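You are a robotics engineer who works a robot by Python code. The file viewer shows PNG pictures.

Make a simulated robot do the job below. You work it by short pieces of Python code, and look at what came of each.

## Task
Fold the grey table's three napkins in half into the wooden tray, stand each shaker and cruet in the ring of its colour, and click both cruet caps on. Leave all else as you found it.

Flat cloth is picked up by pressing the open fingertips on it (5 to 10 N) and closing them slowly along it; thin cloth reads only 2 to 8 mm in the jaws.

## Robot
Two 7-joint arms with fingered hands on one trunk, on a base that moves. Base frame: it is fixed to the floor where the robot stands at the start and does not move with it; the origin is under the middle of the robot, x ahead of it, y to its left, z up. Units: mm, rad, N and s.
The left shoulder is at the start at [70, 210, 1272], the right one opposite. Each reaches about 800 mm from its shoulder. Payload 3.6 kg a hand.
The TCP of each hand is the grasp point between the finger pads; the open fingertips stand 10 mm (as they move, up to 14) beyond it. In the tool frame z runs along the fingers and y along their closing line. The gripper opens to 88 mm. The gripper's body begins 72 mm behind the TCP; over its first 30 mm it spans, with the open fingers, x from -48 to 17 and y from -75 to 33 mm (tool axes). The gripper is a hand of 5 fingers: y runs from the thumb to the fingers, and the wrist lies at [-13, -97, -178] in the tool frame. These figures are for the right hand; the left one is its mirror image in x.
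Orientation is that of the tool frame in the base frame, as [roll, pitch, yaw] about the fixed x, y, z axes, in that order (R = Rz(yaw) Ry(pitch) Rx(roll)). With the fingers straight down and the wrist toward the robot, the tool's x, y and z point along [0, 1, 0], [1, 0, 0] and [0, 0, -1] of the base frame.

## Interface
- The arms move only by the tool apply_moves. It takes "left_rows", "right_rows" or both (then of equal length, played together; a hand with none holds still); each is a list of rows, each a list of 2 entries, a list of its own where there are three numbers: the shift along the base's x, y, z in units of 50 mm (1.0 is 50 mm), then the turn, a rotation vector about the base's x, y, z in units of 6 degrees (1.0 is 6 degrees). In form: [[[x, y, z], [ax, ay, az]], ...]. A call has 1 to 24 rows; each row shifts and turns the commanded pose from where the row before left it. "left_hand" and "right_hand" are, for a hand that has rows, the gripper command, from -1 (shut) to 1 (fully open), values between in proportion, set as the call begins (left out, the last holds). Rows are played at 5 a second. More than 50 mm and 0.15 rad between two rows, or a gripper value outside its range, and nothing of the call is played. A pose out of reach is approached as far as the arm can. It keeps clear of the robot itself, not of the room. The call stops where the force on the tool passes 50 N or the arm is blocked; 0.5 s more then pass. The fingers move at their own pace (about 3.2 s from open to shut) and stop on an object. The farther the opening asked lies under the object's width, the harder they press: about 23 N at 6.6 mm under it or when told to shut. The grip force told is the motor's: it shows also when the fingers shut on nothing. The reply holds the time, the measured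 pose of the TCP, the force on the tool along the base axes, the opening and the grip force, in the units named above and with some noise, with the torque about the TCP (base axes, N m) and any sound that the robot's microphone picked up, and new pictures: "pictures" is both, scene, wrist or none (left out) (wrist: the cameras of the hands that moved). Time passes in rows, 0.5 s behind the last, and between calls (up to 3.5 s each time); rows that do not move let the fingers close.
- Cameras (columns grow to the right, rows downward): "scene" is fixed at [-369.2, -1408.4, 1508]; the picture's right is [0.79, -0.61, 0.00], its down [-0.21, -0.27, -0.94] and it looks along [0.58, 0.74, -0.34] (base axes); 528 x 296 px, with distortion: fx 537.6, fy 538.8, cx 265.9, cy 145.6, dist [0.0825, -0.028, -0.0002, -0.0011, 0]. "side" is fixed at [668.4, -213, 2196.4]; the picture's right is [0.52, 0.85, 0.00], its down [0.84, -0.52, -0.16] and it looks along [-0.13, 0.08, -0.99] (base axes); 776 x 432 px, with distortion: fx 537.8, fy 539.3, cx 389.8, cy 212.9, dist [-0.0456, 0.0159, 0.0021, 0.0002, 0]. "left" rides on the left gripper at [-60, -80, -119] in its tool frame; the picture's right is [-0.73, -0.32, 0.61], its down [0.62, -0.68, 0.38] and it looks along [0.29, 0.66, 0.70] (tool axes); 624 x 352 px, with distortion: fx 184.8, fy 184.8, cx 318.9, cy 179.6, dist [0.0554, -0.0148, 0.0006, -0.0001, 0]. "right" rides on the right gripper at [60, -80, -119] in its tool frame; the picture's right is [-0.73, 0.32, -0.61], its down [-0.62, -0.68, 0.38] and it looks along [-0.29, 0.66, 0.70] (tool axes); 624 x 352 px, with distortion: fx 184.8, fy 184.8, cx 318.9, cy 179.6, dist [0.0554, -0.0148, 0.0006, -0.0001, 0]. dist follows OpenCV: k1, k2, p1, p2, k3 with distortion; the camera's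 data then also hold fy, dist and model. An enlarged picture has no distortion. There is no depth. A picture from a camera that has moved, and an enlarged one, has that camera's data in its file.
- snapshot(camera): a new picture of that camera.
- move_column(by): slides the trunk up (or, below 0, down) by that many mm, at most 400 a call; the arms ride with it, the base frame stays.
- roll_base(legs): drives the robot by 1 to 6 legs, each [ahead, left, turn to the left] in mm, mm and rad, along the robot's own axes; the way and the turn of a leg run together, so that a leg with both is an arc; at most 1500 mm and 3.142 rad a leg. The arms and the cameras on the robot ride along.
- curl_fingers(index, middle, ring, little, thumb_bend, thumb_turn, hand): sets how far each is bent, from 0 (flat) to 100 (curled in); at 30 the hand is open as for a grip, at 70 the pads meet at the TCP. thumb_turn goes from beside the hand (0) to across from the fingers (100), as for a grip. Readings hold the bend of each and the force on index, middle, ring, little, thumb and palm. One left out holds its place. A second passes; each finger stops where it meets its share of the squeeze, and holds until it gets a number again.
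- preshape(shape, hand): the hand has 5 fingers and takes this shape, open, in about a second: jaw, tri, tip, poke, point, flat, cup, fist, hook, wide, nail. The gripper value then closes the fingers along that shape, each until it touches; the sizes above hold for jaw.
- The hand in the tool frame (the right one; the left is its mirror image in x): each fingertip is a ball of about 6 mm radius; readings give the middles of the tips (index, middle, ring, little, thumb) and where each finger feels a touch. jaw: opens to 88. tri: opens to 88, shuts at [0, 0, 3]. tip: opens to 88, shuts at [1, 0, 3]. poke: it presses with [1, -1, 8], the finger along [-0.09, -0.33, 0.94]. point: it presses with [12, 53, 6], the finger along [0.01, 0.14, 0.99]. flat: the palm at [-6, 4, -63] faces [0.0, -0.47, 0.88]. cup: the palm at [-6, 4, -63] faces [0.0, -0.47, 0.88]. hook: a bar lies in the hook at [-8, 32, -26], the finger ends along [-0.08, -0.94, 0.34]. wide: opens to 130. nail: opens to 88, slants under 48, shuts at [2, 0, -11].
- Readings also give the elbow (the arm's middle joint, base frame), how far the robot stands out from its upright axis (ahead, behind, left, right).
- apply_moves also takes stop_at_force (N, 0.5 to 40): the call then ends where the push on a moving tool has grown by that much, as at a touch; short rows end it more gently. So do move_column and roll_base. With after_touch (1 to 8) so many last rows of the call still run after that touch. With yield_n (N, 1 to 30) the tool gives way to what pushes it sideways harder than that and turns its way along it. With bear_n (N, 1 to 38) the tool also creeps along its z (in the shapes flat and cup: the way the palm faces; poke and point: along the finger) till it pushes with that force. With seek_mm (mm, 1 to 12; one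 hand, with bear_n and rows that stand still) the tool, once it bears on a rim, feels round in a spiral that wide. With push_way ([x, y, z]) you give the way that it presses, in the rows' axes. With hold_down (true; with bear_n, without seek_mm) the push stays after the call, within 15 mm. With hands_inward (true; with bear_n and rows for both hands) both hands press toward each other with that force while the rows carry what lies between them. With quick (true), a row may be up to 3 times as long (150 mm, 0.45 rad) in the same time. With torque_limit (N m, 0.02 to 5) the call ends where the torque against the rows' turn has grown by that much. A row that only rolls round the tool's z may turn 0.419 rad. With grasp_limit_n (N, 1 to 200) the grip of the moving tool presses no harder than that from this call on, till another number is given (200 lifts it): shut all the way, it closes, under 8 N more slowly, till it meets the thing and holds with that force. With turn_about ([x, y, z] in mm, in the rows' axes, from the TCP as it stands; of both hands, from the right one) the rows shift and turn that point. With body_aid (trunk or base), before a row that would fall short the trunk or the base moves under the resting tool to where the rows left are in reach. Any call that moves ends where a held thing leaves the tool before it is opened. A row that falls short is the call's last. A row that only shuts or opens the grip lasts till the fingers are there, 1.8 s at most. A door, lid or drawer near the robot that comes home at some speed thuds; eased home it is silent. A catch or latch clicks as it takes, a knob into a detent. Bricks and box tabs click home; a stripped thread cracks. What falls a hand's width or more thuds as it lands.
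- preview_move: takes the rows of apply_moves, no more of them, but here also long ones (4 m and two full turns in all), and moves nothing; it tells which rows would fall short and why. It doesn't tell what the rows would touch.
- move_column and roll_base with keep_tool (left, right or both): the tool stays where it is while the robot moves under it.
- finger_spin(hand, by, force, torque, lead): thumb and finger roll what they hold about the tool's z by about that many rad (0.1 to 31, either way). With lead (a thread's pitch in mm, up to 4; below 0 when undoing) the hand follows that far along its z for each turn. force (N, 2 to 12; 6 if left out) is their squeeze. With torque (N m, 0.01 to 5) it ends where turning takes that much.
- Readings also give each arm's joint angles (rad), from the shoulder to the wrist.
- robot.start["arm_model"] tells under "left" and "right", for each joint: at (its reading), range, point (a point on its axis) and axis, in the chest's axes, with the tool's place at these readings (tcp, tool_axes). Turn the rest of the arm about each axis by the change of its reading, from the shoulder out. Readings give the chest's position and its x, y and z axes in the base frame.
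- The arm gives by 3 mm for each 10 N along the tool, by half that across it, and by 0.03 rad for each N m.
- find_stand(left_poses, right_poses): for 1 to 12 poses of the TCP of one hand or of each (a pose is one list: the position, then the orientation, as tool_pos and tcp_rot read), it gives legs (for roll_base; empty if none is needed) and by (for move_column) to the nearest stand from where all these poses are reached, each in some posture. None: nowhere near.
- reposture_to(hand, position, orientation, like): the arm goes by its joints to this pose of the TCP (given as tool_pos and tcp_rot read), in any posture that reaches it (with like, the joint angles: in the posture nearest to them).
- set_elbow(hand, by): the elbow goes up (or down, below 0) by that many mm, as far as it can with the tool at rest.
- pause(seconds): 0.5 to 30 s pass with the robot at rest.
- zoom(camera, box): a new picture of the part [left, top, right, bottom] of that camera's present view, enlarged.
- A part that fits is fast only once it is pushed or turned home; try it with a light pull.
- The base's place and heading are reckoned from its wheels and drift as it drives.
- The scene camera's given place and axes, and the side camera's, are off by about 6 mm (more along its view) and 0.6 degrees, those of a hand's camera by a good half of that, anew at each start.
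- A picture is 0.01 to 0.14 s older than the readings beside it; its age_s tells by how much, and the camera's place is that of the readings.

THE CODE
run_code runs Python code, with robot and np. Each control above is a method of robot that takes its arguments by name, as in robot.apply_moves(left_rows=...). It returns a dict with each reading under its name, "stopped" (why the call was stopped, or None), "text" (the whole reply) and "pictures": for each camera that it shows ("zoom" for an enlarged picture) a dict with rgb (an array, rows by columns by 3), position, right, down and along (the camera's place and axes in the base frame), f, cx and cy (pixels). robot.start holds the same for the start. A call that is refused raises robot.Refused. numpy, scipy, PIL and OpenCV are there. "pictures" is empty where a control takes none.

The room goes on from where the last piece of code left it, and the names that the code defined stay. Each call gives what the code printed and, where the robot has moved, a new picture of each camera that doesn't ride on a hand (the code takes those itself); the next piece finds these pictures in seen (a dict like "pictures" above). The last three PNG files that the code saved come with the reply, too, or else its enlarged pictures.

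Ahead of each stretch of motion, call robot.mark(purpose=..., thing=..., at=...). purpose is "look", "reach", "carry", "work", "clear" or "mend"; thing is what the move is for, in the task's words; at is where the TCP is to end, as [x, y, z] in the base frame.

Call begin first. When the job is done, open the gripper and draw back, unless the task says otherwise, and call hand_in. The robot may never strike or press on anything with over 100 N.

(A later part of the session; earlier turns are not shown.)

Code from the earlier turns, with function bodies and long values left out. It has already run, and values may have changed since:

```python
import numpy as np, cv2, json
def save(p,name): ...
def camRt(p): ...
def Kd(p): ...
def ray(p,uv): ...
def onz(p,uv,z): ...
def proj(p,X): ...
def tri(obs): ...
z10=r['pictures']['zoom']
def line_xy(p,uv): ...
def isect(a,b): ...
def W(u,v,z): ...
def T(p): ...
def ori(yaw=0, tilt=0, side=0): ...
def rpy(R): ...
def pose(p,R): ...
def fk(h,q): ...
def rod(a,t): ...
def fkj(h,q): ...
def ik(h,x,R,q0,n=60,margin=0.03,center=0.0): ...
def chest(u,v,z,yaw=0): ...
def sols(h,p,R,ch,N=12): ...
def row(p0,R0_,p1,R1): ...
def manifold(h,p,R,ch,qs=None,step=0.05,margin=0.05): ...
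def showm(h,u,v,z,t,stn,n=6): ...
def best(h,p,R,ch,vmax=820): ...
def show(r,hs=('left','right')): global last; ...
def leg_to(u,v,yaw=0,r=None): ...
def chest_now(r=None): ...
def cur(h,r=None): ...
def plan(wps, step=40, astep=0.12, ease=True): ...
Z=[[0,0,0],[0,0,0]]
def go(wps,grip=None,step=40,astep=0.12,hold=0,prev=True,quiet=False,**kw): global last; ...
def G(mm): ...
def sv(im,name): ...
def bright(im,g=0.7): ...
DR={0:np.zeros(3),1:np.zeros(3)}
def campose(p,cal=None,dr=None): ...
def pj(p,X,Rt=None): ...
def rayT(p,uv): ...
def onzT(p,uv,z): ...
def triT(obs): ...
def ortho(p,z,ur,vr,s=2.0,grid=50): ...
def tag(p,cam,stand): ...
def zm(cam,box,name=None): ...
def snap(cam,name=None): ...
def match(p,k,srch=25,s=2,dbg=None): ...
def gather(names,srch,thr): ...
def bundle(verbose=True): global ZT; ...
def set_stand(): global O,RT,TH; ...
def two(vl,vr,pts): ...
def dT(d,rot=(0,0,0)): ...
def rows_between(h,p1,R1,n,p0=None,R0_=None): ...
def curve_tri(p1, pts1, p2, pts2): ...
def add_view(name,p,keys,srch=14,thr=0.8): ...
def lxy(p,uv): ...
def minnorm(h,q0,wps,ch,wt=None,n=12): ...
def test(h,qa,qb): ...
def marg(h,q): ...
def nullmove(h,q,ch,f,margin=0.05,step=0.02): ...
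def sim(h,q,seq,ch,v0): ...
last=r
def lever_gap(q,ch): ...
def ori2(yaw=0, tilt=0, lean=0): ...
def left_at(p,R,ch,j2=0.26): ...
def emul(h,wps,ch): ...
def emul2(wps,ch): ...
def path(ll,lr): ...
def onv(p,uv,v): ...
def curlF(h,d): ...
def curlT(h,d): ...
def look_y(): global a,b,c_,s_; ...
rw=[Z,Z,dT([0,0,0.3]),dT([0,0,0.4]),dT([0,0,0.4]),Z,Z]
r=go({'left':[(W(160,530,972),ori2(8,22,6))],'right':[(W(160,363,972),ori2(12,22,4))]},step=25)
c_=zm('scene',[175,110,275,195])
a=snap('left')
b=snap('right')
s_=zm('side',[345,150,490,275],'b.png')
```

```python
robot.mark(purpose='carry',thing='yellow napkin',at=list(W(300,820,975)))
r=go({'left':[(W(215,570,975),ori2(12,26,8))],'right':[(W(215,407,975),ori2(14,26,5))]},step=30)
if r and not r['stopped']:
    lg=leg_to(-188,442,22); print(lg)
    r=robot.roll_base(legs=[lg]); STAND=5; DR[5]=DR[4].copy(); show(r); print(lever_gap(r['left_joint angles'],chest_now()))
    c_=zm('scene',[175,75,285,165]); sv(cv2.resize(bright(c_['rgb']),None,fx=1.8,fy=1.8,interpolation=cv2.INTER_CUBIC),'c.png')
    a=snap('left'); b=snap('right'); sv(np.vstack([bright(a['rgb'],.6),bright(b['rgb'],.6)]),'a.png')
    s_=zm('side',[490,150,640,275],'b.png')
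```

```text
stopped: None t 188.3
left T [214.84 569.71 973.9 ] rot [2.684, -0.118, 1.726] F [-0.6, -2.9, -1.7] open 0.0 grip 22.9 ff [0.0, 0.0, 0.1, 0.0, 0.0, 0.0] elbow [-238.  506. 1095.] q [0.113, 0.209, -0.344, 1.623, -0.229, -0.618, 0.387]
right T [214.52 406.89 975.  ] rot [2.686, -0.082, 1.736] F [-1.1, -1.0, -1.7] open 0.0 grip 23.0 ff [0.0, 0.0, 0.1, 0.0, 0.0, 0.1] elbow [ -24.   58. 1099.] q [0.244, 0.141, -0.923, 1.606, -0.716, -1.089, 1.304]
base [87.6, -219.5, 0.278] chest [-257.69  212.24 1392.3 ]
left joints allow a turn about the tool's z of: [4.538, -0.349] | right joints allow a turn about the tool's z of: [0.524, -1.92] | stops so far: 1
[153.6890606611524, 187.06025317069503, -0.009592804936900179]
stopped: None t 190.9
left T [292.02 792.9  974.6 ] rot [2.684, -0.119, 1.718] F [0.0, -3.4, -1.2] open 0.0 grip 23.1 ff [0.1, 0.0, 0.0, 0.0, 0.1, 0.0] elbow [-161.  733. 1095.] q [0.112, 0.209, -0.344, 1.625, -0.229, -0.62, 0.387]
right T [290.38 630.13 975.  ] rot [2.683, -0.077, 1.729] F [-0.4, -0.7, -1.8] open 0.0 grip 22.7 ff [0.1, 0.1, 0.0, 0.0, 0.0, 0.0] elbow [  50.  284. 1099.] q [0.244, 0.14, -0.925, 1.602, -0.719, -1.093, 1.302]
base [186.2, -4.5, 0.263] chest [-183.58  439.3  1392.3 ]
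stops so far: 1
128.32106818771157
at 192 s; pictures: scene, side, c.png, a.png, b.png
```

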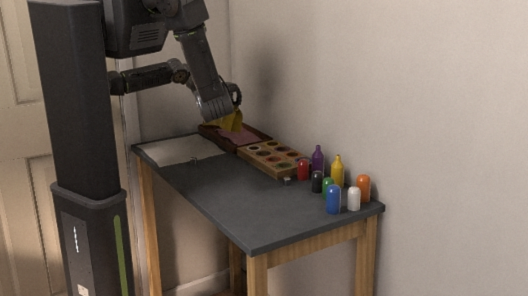

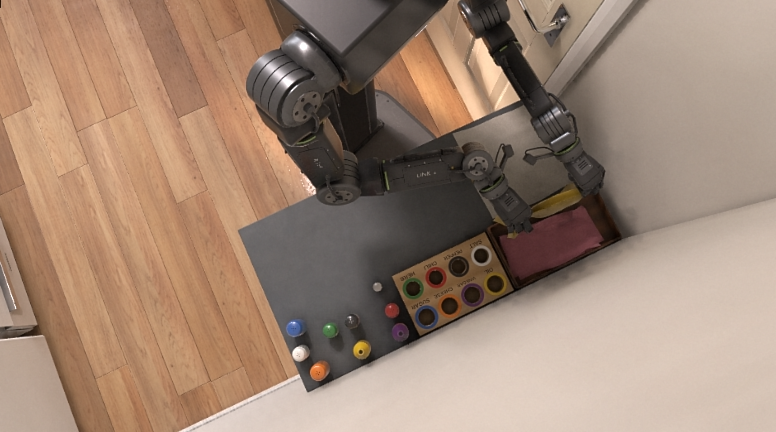

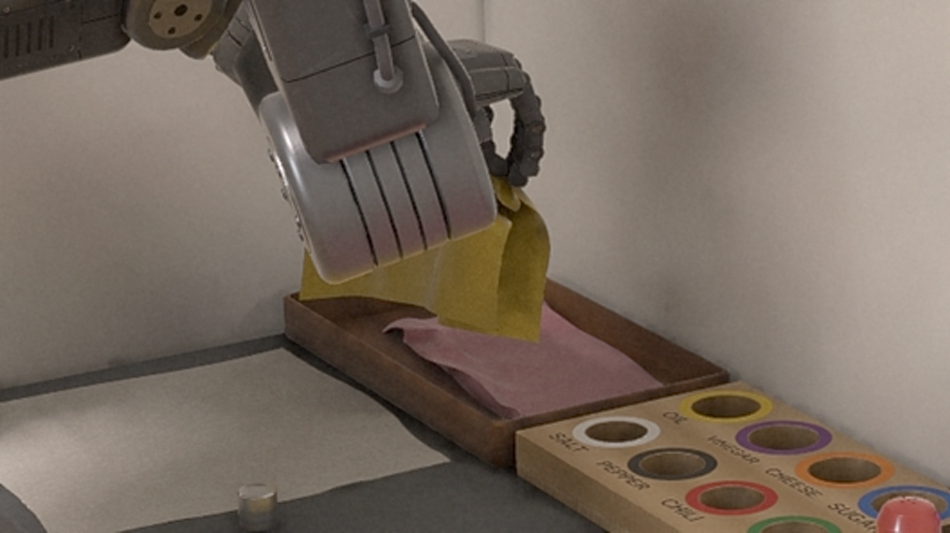

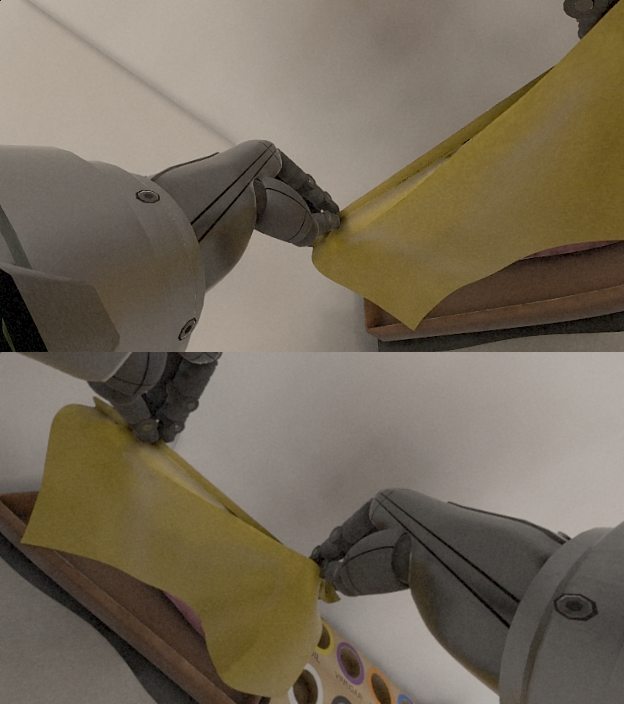

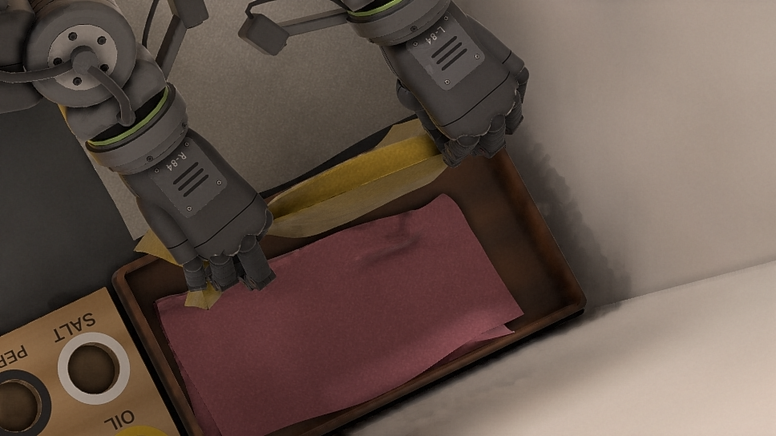

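```python
b1=zm('right',[270,250,420,352]); add_view('r7',b1,['r_purple','r_orange','r_blue'],thr=0.78)
bundle(False); set_stand(); print(DR[5],T(last['left_tool_pos']),T(last['right_tool_pos']))
print('near L',triT([(a,(415,331)),(b,(21,191)),(c_,(300/1.8,299/1.8))]))
print('near R',triT([(b,(218,334)),(c_,(438/1.8,322/1.8)),(s_,(135,250))]))
print('far R',triT([(c_,(539/1.8,341/1.8)),(s_,(186,305))]))
sv(np.vstack([ortho(a,832,(240,300),(700,920),3,grid=10),ortho(z10,832,(240,300),(700,920),3,grid=10)]),'a.png')
```

```text
r7  r_purple:0.88(0.3,-2.4)
[-6.25  3.53  3.17] [291.95 795.01 974.6 ] [290.34 632.24 975.  ]
near L (array([246.26, 809.88, 851.86]), array([4.11, 0.57, 3.66]))
near R (array([250.32, 614.02, 879.86]), array([16.83, 11.32, 23.18]))
far R (array([309.05, 609.2 , 868.15]), array([0.72, 0.72]))
at 193 s; pictures: a.png
```

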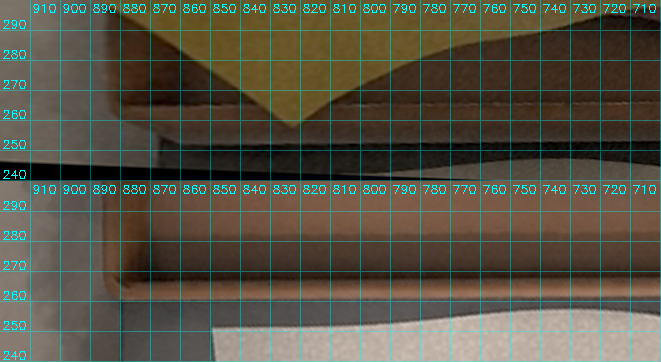

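```python
robot.mark(purpose='carry',thing='yellow napkin',at=list(W(406,813,838)))
def two2(vl,vr,pts,yl=8,yr=12,ll=6,lr=4): return {'left':[(W(u,vl,z),ori2(yl,t,ll)) for u,z,t in pts],'right':[(W(u,vr,z),ori2(yr,t,lr)) for u,z,t in pts]}
def look_t():
    global s_,c_,a,b
    c_=zm('scene',[190,85,290,160]); sv(cv2.resize(bright(c_['rgb'],.55),None,fx=1.8,fy=1.8,interpolation=cv2.INTER_CUBIC),'c.png'); s_=zm('side',[480,170,650,300]); sv(ortho(s_,812,(240,470),(540,920),3,grid=20),'b.png'); a=snap('left'); b=snap('right'); sv(np.vstack([bright(a['rgb'],.55),bright(b['rgb'],.55)]),'a.png')
r=go(two2(814,650,[(322,962,22),(326,930,20),(365,890,20)]),step=[20,14,14]); look_t()
```

```text
stopped: None t 195.2
left T [364.74 814.85 889.3 ] rot [2.791, -0.1, 1.633] F [-0.4, -3.4, -0.7] open 0.0 grip 23.3 ff [0.0, 0.0, 0.0, 0.0, 0.1, 0.1] elbow [ -56.  746. 1132.] q [0.473, 0.127, -0.447, 0.888, -0.049, -0.312, 0.298]
right T [365.16 651.11 889.7 ] rot [2.788, -0.062, 1.69] F [-0.7, -0.4, -1.0] open 0.0 grip 22.6 ff [0.1, 0.0, 0.0, 0.0, 0.0, 0.2] elbow [  85.  355. 1125.] q [0.449, -0.028, -0.85, 0.97, -0.702, -0.805, 1.454]
base [186.2, -4.5, 0.263] chest [-182.43  442.67 1392.3 ]
left joints allow a turn about the tool's z of: [0.349, -0.349] | right joints allow a turn about the tool's z of: [0.349, -1.92] | stops so far: 1
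at 195 s; pictures: scene, side, c.png, b.png, a.png
```

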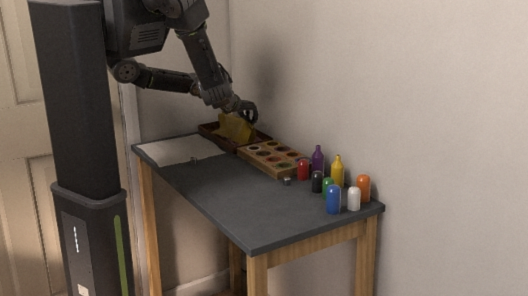

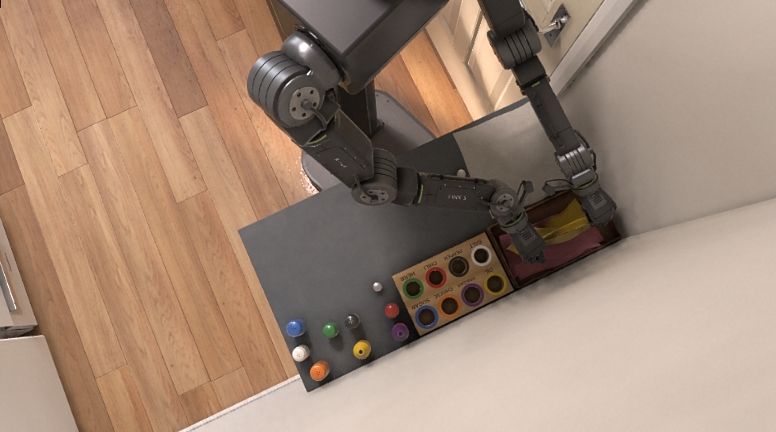

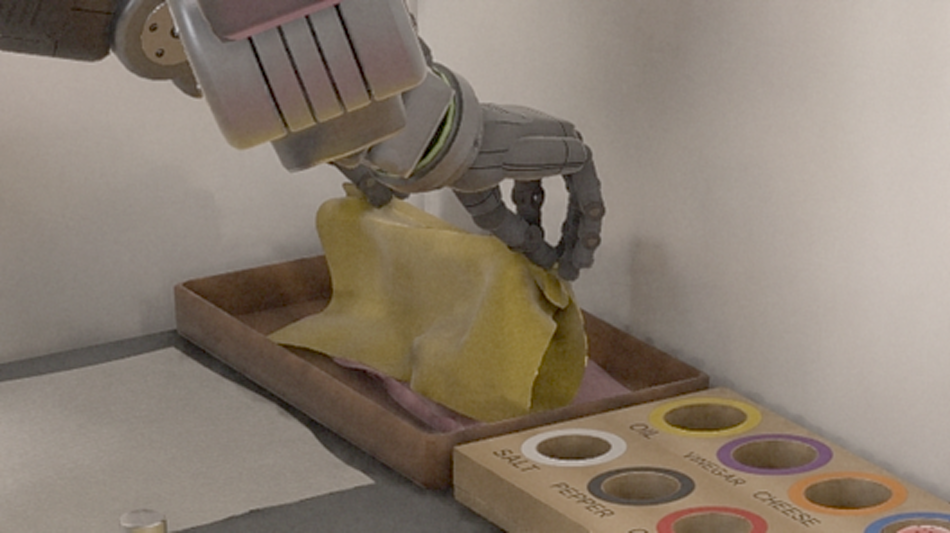

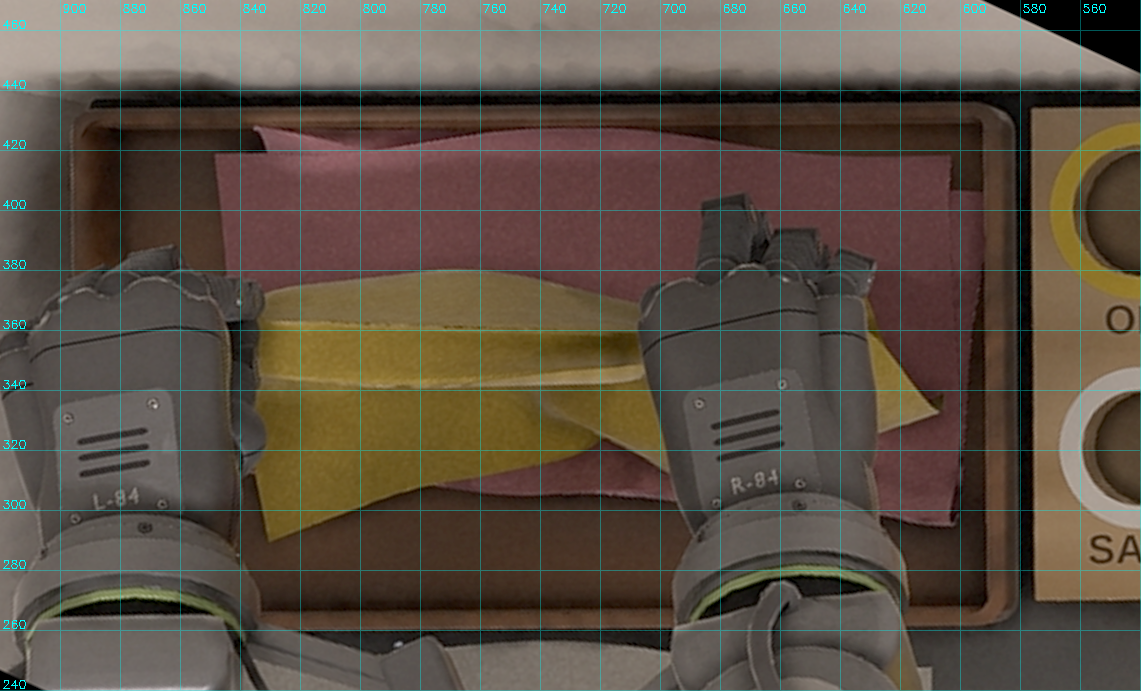

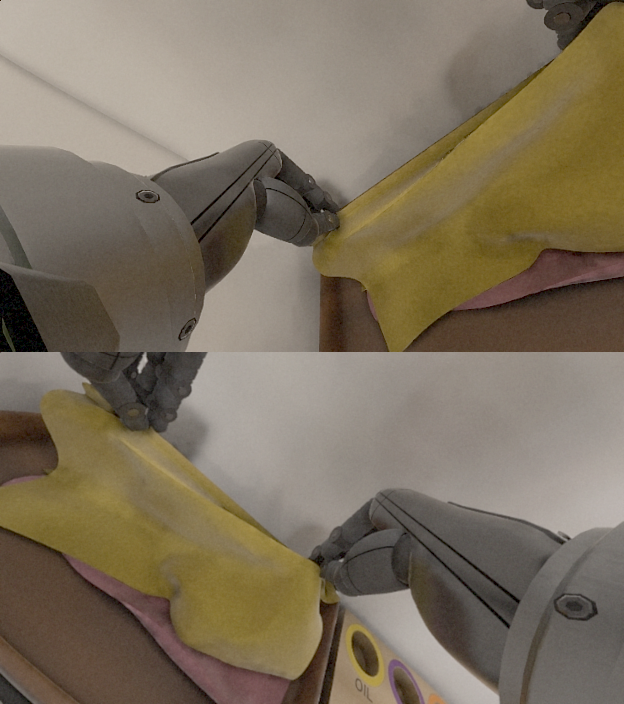

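```python
robot.mark(purpose='mend',thing='yellow napkin',at=list(W(330,814,912)))
r=go(two2(815,650,[(335,960,22),(285,968,22),(272,955,22),(272,928,20)]),step=[28,28,14,12]); look_t()
```

```text
stopped: None t 197.7
left T [272.33 814.78 928.6 ] rot [2.786, -0.098, 1.628] F [-0.3, -3.6, -0.7] open 0.0 grip 23.2 ff [0.0, 0.1, 0.0, 0.0, 0.0, 0.1] elbow [-169.  771. 1106.] q [0.14, 0.337, -0.405, 1.515, 0.007, -0.55, 0.309]
right T [272.34 650.18 928.1 ] rot [2.792, -0.067, 1.688] F [0.0, 0.9, -0.4] open 0.0 grip 22.6 ff [0.1, 0.1, 0.1, 0.0, 0.0, 0.1] elbow [  39.  316. 1099.] q [0.25, 0.038, -0.929, 1.419, -0.71, -1.084, 1.347]
base [186.2, -4.5, 0.263] chest [-183.34  442.67 1392.2 ]
left joints allow a turn about the tool's z of: [0.698, -0.524] | right joints allow a turn about the tool's z of: [0.349, -1.92] | stops so far: 1
at 198 s; pictures: scene, side, c.png, b.png, a.png
```

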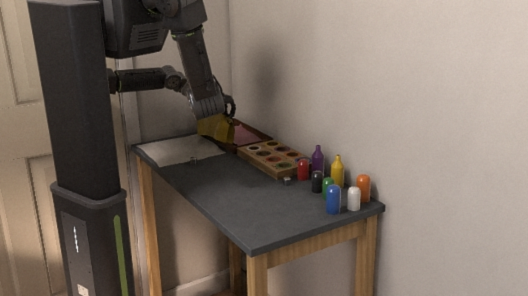

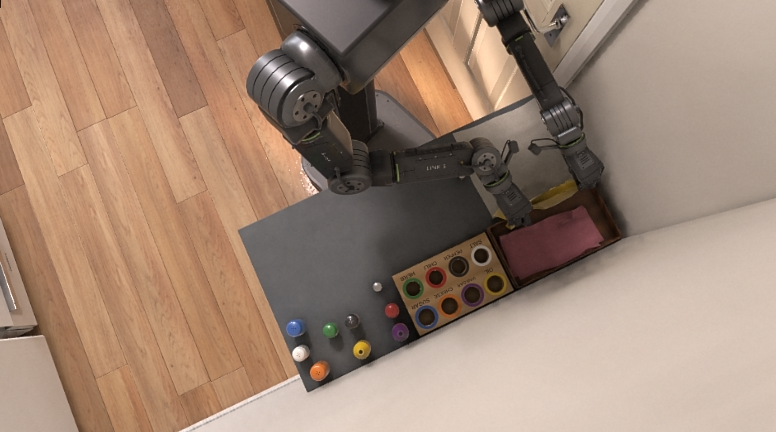

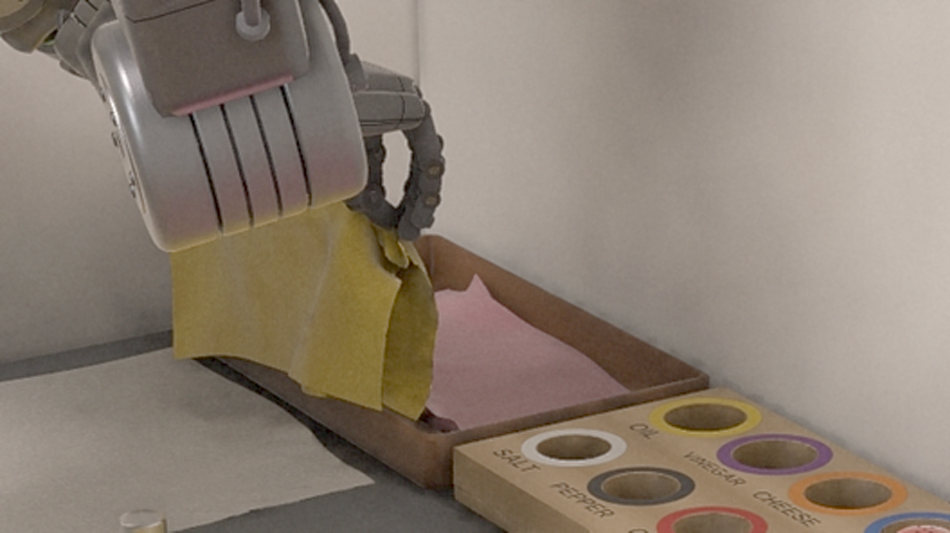

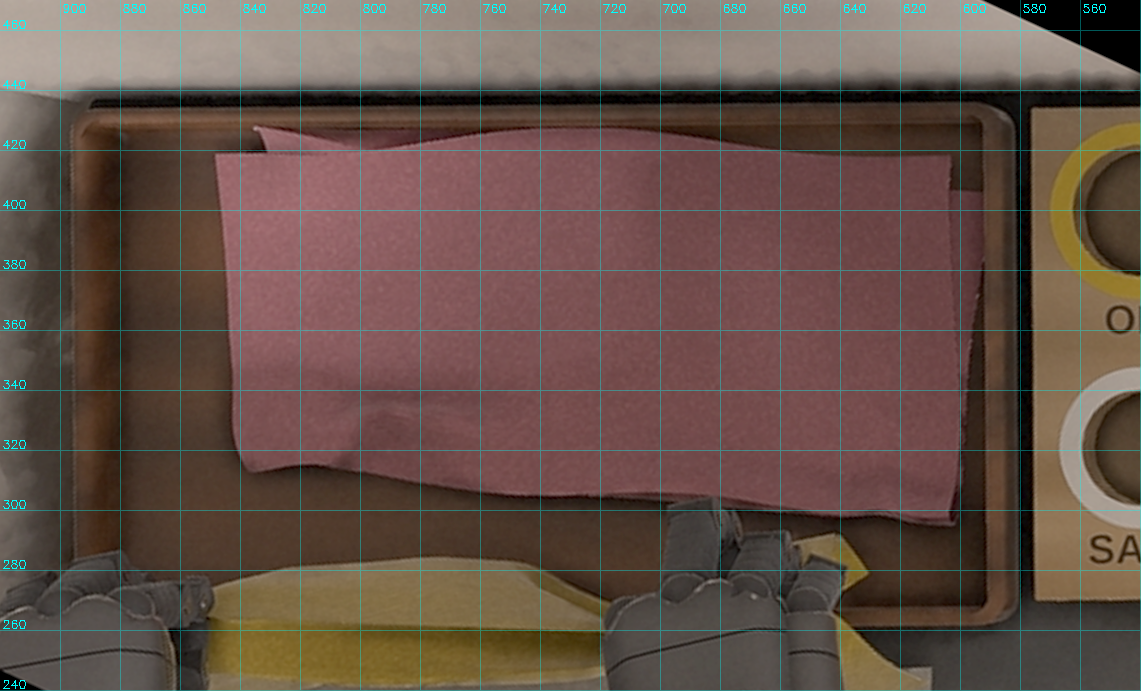

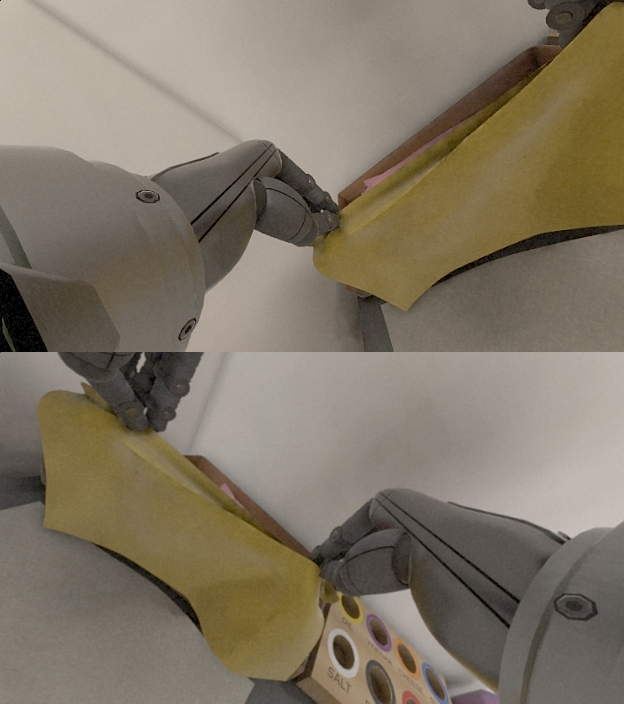

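```python
robot.mark(purpose='carry',thing='yellow napkin',at=list(W(375,813,872)))
wp={'left':[(W(275,813,915),ori2(8,20,6)),(W(325,813,900),ori2(8,20,6)),(W(372,813,872),ori2(8,20,6))],'right':[(W(275,652,908),ori2(12,20,4)),(W(325,652,893),ori2(12,20,4)),(W(372,652,868),ori2(12,20,4))]}
r=go(wp,step=[10,14,14]); look_t()
```

```text
stopped: None t 201.3
left T [372.87 813.38 871.6 ] rot [2.798, -0.097, 1.626] F [-0.3, -2.6, -1.1] open 0.0 grip 23.1 ff [0.0, 0.0, 0.0, 0.1, 0.1, 0.1] elbow [ -34.  739. 1143.] q [0.541, 0.073, -0.429, 0.695, -0.065, -0.208, 0.286]
right T [372.06 651.51 867.5 ] rot [2.792, -0.067, 1.688] F [-1.1, -0.7, -0.9] open 0.0 grip 23.1 ff [0.0, 0.0, 0.0, 0.0, 0.0, 0.0] elbow [ 105.  366. 1139.] q [0.55, -0.028, -1.033, 0.792, -0.658, -0.768, 1.658]
base [186.2, -4.5, 0.263] chest [-182.23  442.69 1392.2 ]
left joints allow a turn about the tool's z of: [0.175, -0.175] | right joints allow a turn about the tool's z of: [0.349, -1.571] | stops so far: 1
at 201 s; pictures: scene, side, c.png, b.png, a.png
```

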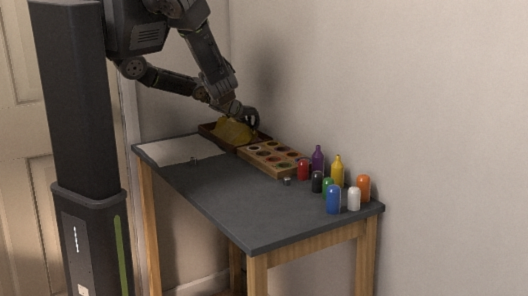

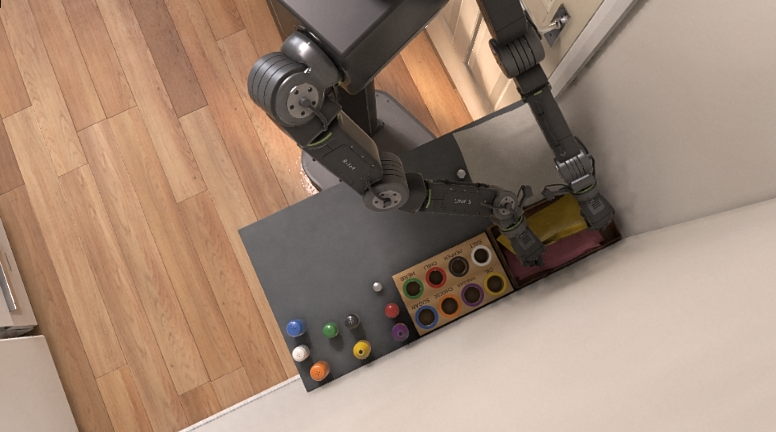

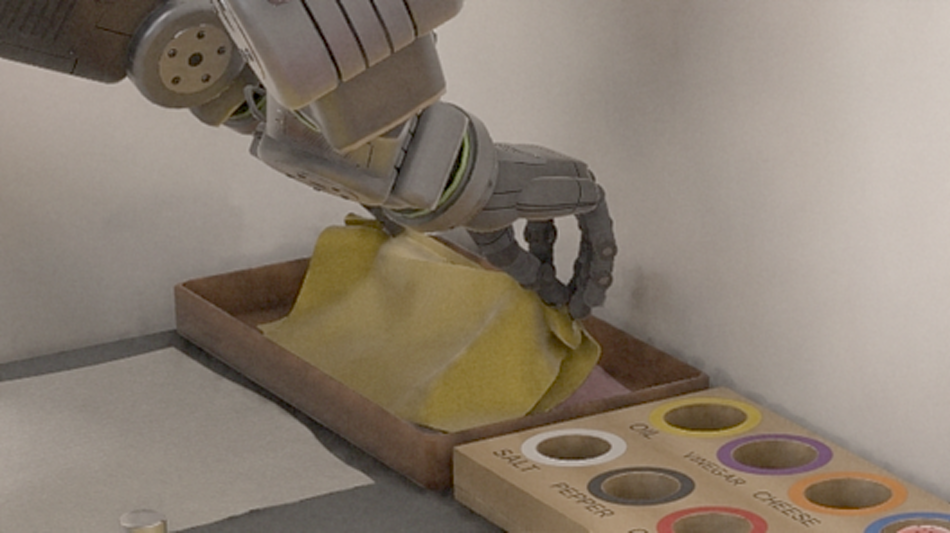

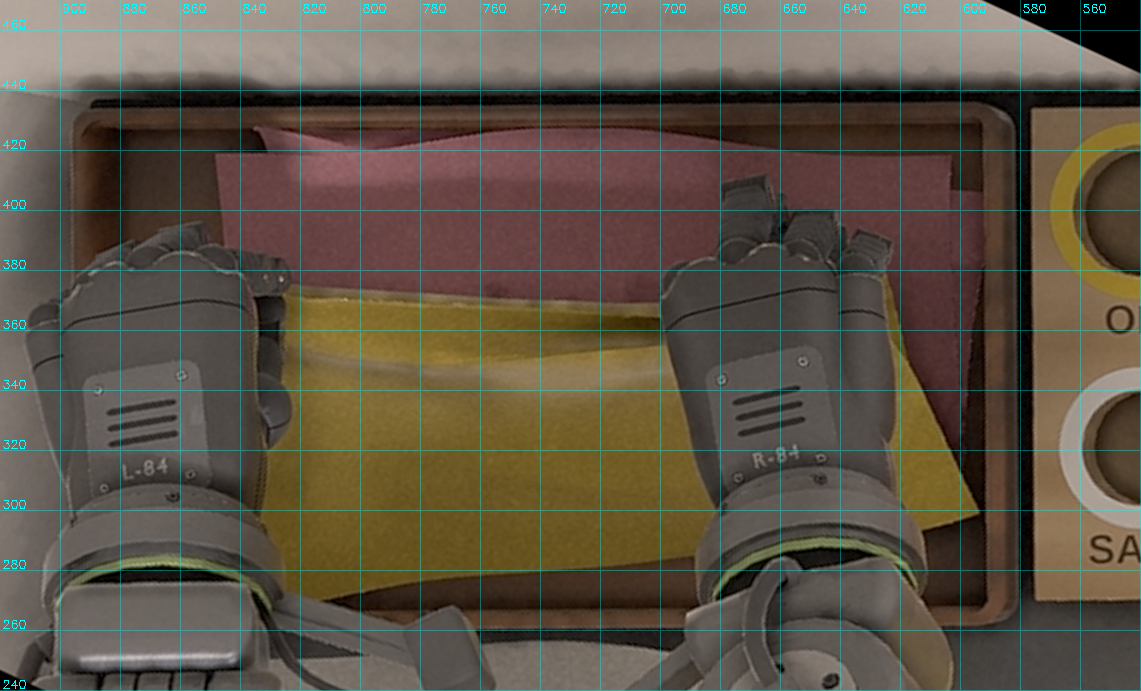

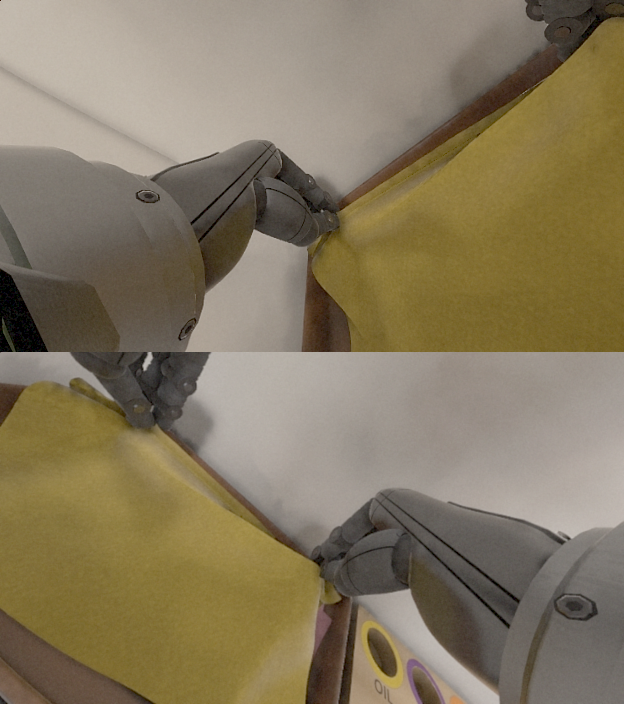

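```python
import inspect
look_t()
show(last)
for pts in ([(390,853,22),(406,838,25)],):
    rows=plan(two2(820,658,pts),10)
    print(robot.preview_move(left_rows=rows['left'],right_rows=rows['right'])['text'])
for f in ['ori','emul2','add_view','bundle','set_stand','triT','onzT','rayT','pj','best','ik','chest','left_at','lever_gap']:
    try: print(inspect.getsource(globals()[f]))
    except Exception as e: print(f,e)
```

```text
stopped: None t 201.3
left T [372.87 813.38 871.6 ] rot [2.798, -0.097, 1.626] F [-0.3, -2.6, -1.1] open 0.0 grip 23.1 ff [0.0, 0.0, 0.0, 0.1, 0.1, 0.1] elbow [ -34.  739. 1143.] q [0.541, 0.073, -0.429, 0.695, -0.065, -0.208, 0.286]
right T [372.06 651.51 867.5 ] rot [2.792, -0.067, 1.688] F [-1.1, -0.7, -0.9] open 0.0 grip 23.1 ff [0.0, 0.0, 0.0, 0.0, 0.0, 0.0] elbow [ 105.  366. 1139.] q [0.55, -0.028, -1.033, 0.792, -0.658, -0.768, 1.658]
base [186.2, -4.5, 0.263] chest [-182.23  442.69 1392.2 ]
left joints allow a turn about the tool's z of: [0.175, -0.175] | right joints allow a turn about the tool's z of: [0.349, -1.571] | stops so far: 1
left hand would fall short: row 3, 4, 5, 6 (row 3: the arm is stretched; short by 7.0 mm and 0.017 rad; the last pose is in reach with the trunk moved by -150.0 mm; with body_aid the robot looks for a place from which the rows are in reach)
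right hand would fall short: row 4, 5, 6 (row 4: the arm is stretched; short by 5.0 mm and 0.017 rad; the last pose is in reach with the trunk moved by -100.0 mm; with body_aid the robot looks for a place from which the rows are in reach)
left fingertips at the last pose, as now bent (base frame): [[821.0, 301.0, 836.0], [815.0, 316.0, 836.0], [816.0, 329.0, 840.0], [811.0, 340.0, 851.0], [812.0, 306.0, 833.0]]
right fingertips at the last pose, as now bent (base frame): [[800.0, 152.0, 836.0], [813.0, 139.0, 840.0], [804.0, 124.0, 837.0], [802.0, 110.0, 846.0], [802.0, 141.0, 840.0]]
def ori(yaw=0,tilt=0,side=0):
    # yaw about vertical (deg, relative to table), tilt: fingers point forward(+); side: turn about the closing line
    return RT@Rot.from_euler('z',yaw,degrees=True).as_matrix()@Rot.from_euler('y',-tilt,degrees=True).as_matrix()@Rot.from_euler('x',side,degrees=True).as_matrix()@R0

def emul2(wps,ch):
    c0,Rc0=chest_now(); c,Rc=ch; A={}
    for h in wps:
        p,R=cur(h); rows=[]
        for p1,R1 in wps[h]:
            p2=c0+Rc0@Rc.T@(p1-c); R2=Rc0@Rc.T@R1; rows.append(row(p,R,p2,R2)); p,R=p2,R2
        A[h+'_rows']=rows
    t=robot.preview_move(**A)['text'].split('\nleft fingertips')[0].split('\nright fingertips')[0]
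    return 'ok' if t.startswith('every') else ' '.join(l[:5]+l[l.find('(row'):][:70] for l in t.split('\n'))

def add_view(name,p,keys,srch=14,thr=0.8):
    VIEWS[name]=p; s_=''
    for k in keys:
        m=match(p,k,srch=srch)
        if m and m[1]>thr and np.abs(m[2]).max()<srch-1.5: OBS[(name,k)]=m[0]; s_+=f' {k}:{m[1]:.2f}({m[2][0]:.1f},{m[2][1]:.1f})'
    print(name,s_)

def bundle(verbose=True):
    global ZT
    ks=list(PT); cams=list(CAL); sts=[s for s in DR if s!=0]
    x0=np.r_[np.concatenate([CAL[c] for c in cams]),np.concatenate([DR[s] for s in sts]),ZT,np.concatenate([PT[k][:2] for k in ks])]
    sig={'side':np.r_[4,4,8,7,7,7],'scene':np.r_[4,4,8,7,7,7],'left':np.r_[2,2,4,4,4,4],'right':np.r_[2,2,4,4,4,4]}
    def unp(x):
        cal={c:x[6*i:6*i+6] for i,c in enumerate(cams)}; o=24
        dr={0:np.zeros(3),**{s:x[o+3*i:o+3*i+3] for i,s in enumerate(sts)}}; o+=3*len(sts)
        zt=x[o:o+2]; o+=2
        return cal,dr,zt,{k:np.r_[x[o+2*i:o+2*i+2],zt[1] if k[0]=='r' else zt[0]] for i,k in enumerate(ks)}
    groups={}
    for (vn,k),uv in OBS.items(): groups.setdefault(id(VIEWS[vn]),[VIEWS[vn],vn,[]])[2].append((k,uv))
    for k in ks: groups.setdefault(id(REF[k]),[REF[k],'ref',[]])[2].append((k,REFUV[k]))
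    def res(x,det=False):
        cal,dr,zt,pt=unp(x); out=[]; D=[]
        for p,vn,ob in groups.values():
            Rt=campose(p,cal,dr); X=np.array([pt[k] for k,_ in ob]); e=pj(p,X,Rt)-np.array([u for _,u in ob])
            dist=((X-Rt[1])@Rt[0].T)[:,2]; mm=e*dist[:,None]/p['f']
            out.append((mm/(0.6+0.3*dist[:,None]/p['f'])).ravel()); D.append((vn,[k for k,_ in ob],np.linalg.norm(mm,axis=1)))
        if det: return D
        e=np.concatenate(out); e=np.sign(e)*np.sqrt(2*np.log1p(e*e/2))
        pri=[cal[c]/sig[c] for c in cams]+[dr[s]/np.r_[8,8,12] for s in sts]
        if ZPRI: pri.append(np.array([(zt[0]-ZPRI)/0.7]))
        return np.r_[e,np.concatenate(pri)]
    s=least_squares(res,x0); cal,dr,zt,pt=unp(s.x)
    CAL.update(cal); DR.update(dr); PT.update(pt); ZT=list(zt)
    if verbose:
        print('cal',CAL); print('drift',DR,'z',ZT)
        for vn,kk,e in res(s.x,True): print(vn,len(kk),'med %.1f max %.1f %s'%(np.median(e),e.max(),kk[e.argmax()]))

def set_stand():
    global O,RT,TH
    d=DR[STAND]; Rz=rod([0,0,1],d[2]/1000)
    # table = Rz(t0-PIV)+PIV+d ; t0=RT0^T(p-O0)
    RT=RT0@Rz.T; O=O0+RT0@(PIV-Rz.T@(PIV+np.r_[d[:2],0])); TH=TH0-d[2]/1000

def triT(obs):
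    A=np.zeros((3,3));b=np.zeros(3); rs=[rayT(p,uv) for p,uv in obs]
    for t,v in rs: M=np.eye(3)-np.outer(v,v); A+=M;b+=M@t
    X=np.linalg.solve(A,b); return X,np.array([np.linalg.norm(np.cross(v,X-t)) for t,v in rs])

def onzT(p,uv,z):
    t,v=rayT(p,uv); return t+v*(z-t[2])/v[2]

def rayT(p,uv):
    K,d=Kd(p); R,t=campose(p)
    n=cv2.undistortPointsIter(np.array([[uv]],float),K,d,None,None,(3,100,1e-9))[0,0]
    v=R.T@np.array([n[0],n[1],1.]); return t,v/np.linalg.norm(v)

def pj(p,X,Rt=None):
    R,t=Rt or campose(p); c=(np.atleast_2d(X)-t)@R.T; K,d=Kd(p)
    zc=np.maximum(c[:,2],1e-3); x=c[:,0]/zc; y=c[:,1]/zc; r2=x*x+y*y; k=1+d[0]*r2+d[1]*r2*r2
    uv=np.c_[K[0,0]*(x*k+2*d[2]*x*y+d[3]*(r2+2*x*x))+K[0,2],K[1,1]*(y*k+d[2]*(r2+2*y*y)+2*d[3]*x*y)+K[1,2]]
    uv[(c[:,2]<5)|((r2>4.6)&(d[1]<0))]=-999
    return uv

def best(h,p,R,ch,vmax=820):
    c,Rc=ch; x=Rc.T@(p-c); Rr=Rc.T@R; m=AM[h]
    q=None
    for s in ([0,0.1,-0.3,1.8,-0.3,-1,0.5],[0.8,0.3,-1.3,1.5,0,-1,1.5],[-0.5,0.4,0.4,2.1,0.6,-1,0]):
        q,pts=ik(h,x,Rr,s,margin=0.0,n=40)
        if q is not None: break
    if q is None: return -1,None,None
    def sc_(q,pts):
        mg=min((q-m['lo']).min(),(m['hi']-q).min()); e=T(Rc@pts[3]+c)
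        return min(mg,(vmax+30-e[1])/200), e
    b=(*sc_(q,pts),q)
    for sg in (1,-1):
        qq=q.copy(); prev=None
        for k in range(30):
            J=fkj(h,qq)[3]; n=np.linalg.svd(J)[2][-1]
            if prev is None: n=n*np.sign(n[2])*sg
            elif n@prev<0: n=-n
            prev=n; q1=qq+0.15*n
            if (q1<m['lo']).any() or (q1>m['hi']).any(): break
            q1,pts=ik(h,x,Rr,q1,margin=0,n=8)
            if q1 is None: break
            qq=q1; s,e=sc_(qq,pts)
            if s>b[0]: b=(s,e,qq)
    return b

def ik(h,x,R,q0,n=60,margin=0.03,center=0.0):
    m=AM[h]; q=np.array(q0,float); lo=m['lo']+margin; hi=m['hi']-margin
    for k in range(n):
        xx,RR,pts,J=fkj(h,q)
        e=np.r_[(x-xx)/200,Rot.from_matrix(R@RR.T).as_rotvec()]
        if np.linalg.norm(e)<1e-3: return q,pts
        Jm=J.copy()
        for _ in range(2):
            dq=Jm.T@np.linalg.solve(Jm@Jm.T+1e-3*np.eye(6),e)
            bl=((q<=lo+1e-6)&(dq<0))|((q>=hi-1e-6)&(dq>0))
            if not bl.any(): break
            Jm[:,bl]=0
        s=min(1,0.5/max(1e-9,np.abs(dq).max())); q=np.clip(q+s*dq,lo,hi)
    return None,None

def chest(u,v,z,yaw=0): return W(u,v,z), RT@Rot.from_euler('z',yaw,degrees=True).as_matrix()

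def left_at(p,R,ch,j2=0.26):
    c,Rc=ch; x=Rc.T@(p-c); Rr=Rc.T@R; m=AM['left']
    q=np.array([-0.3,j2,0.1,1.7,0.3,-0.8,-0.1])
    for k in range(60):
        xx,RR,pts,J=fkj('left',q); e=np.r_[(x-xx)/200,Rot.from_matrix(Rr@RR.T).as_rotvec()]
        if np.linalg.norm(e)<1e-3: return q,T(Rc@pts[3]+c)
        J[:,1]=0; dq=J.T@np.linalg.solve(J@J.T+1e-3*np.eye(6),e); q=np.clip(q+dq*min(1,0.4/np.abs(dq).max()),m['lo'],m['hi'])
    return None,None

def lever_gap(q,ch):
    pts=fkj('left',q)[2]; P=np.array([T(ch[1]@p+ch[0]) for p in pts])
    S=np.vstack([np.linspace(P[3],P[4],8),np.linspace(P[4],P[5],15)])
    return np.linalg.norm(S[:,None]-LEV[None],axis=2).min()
at 201 s; pictures: scene, side, c.png, b.png, a.png
```

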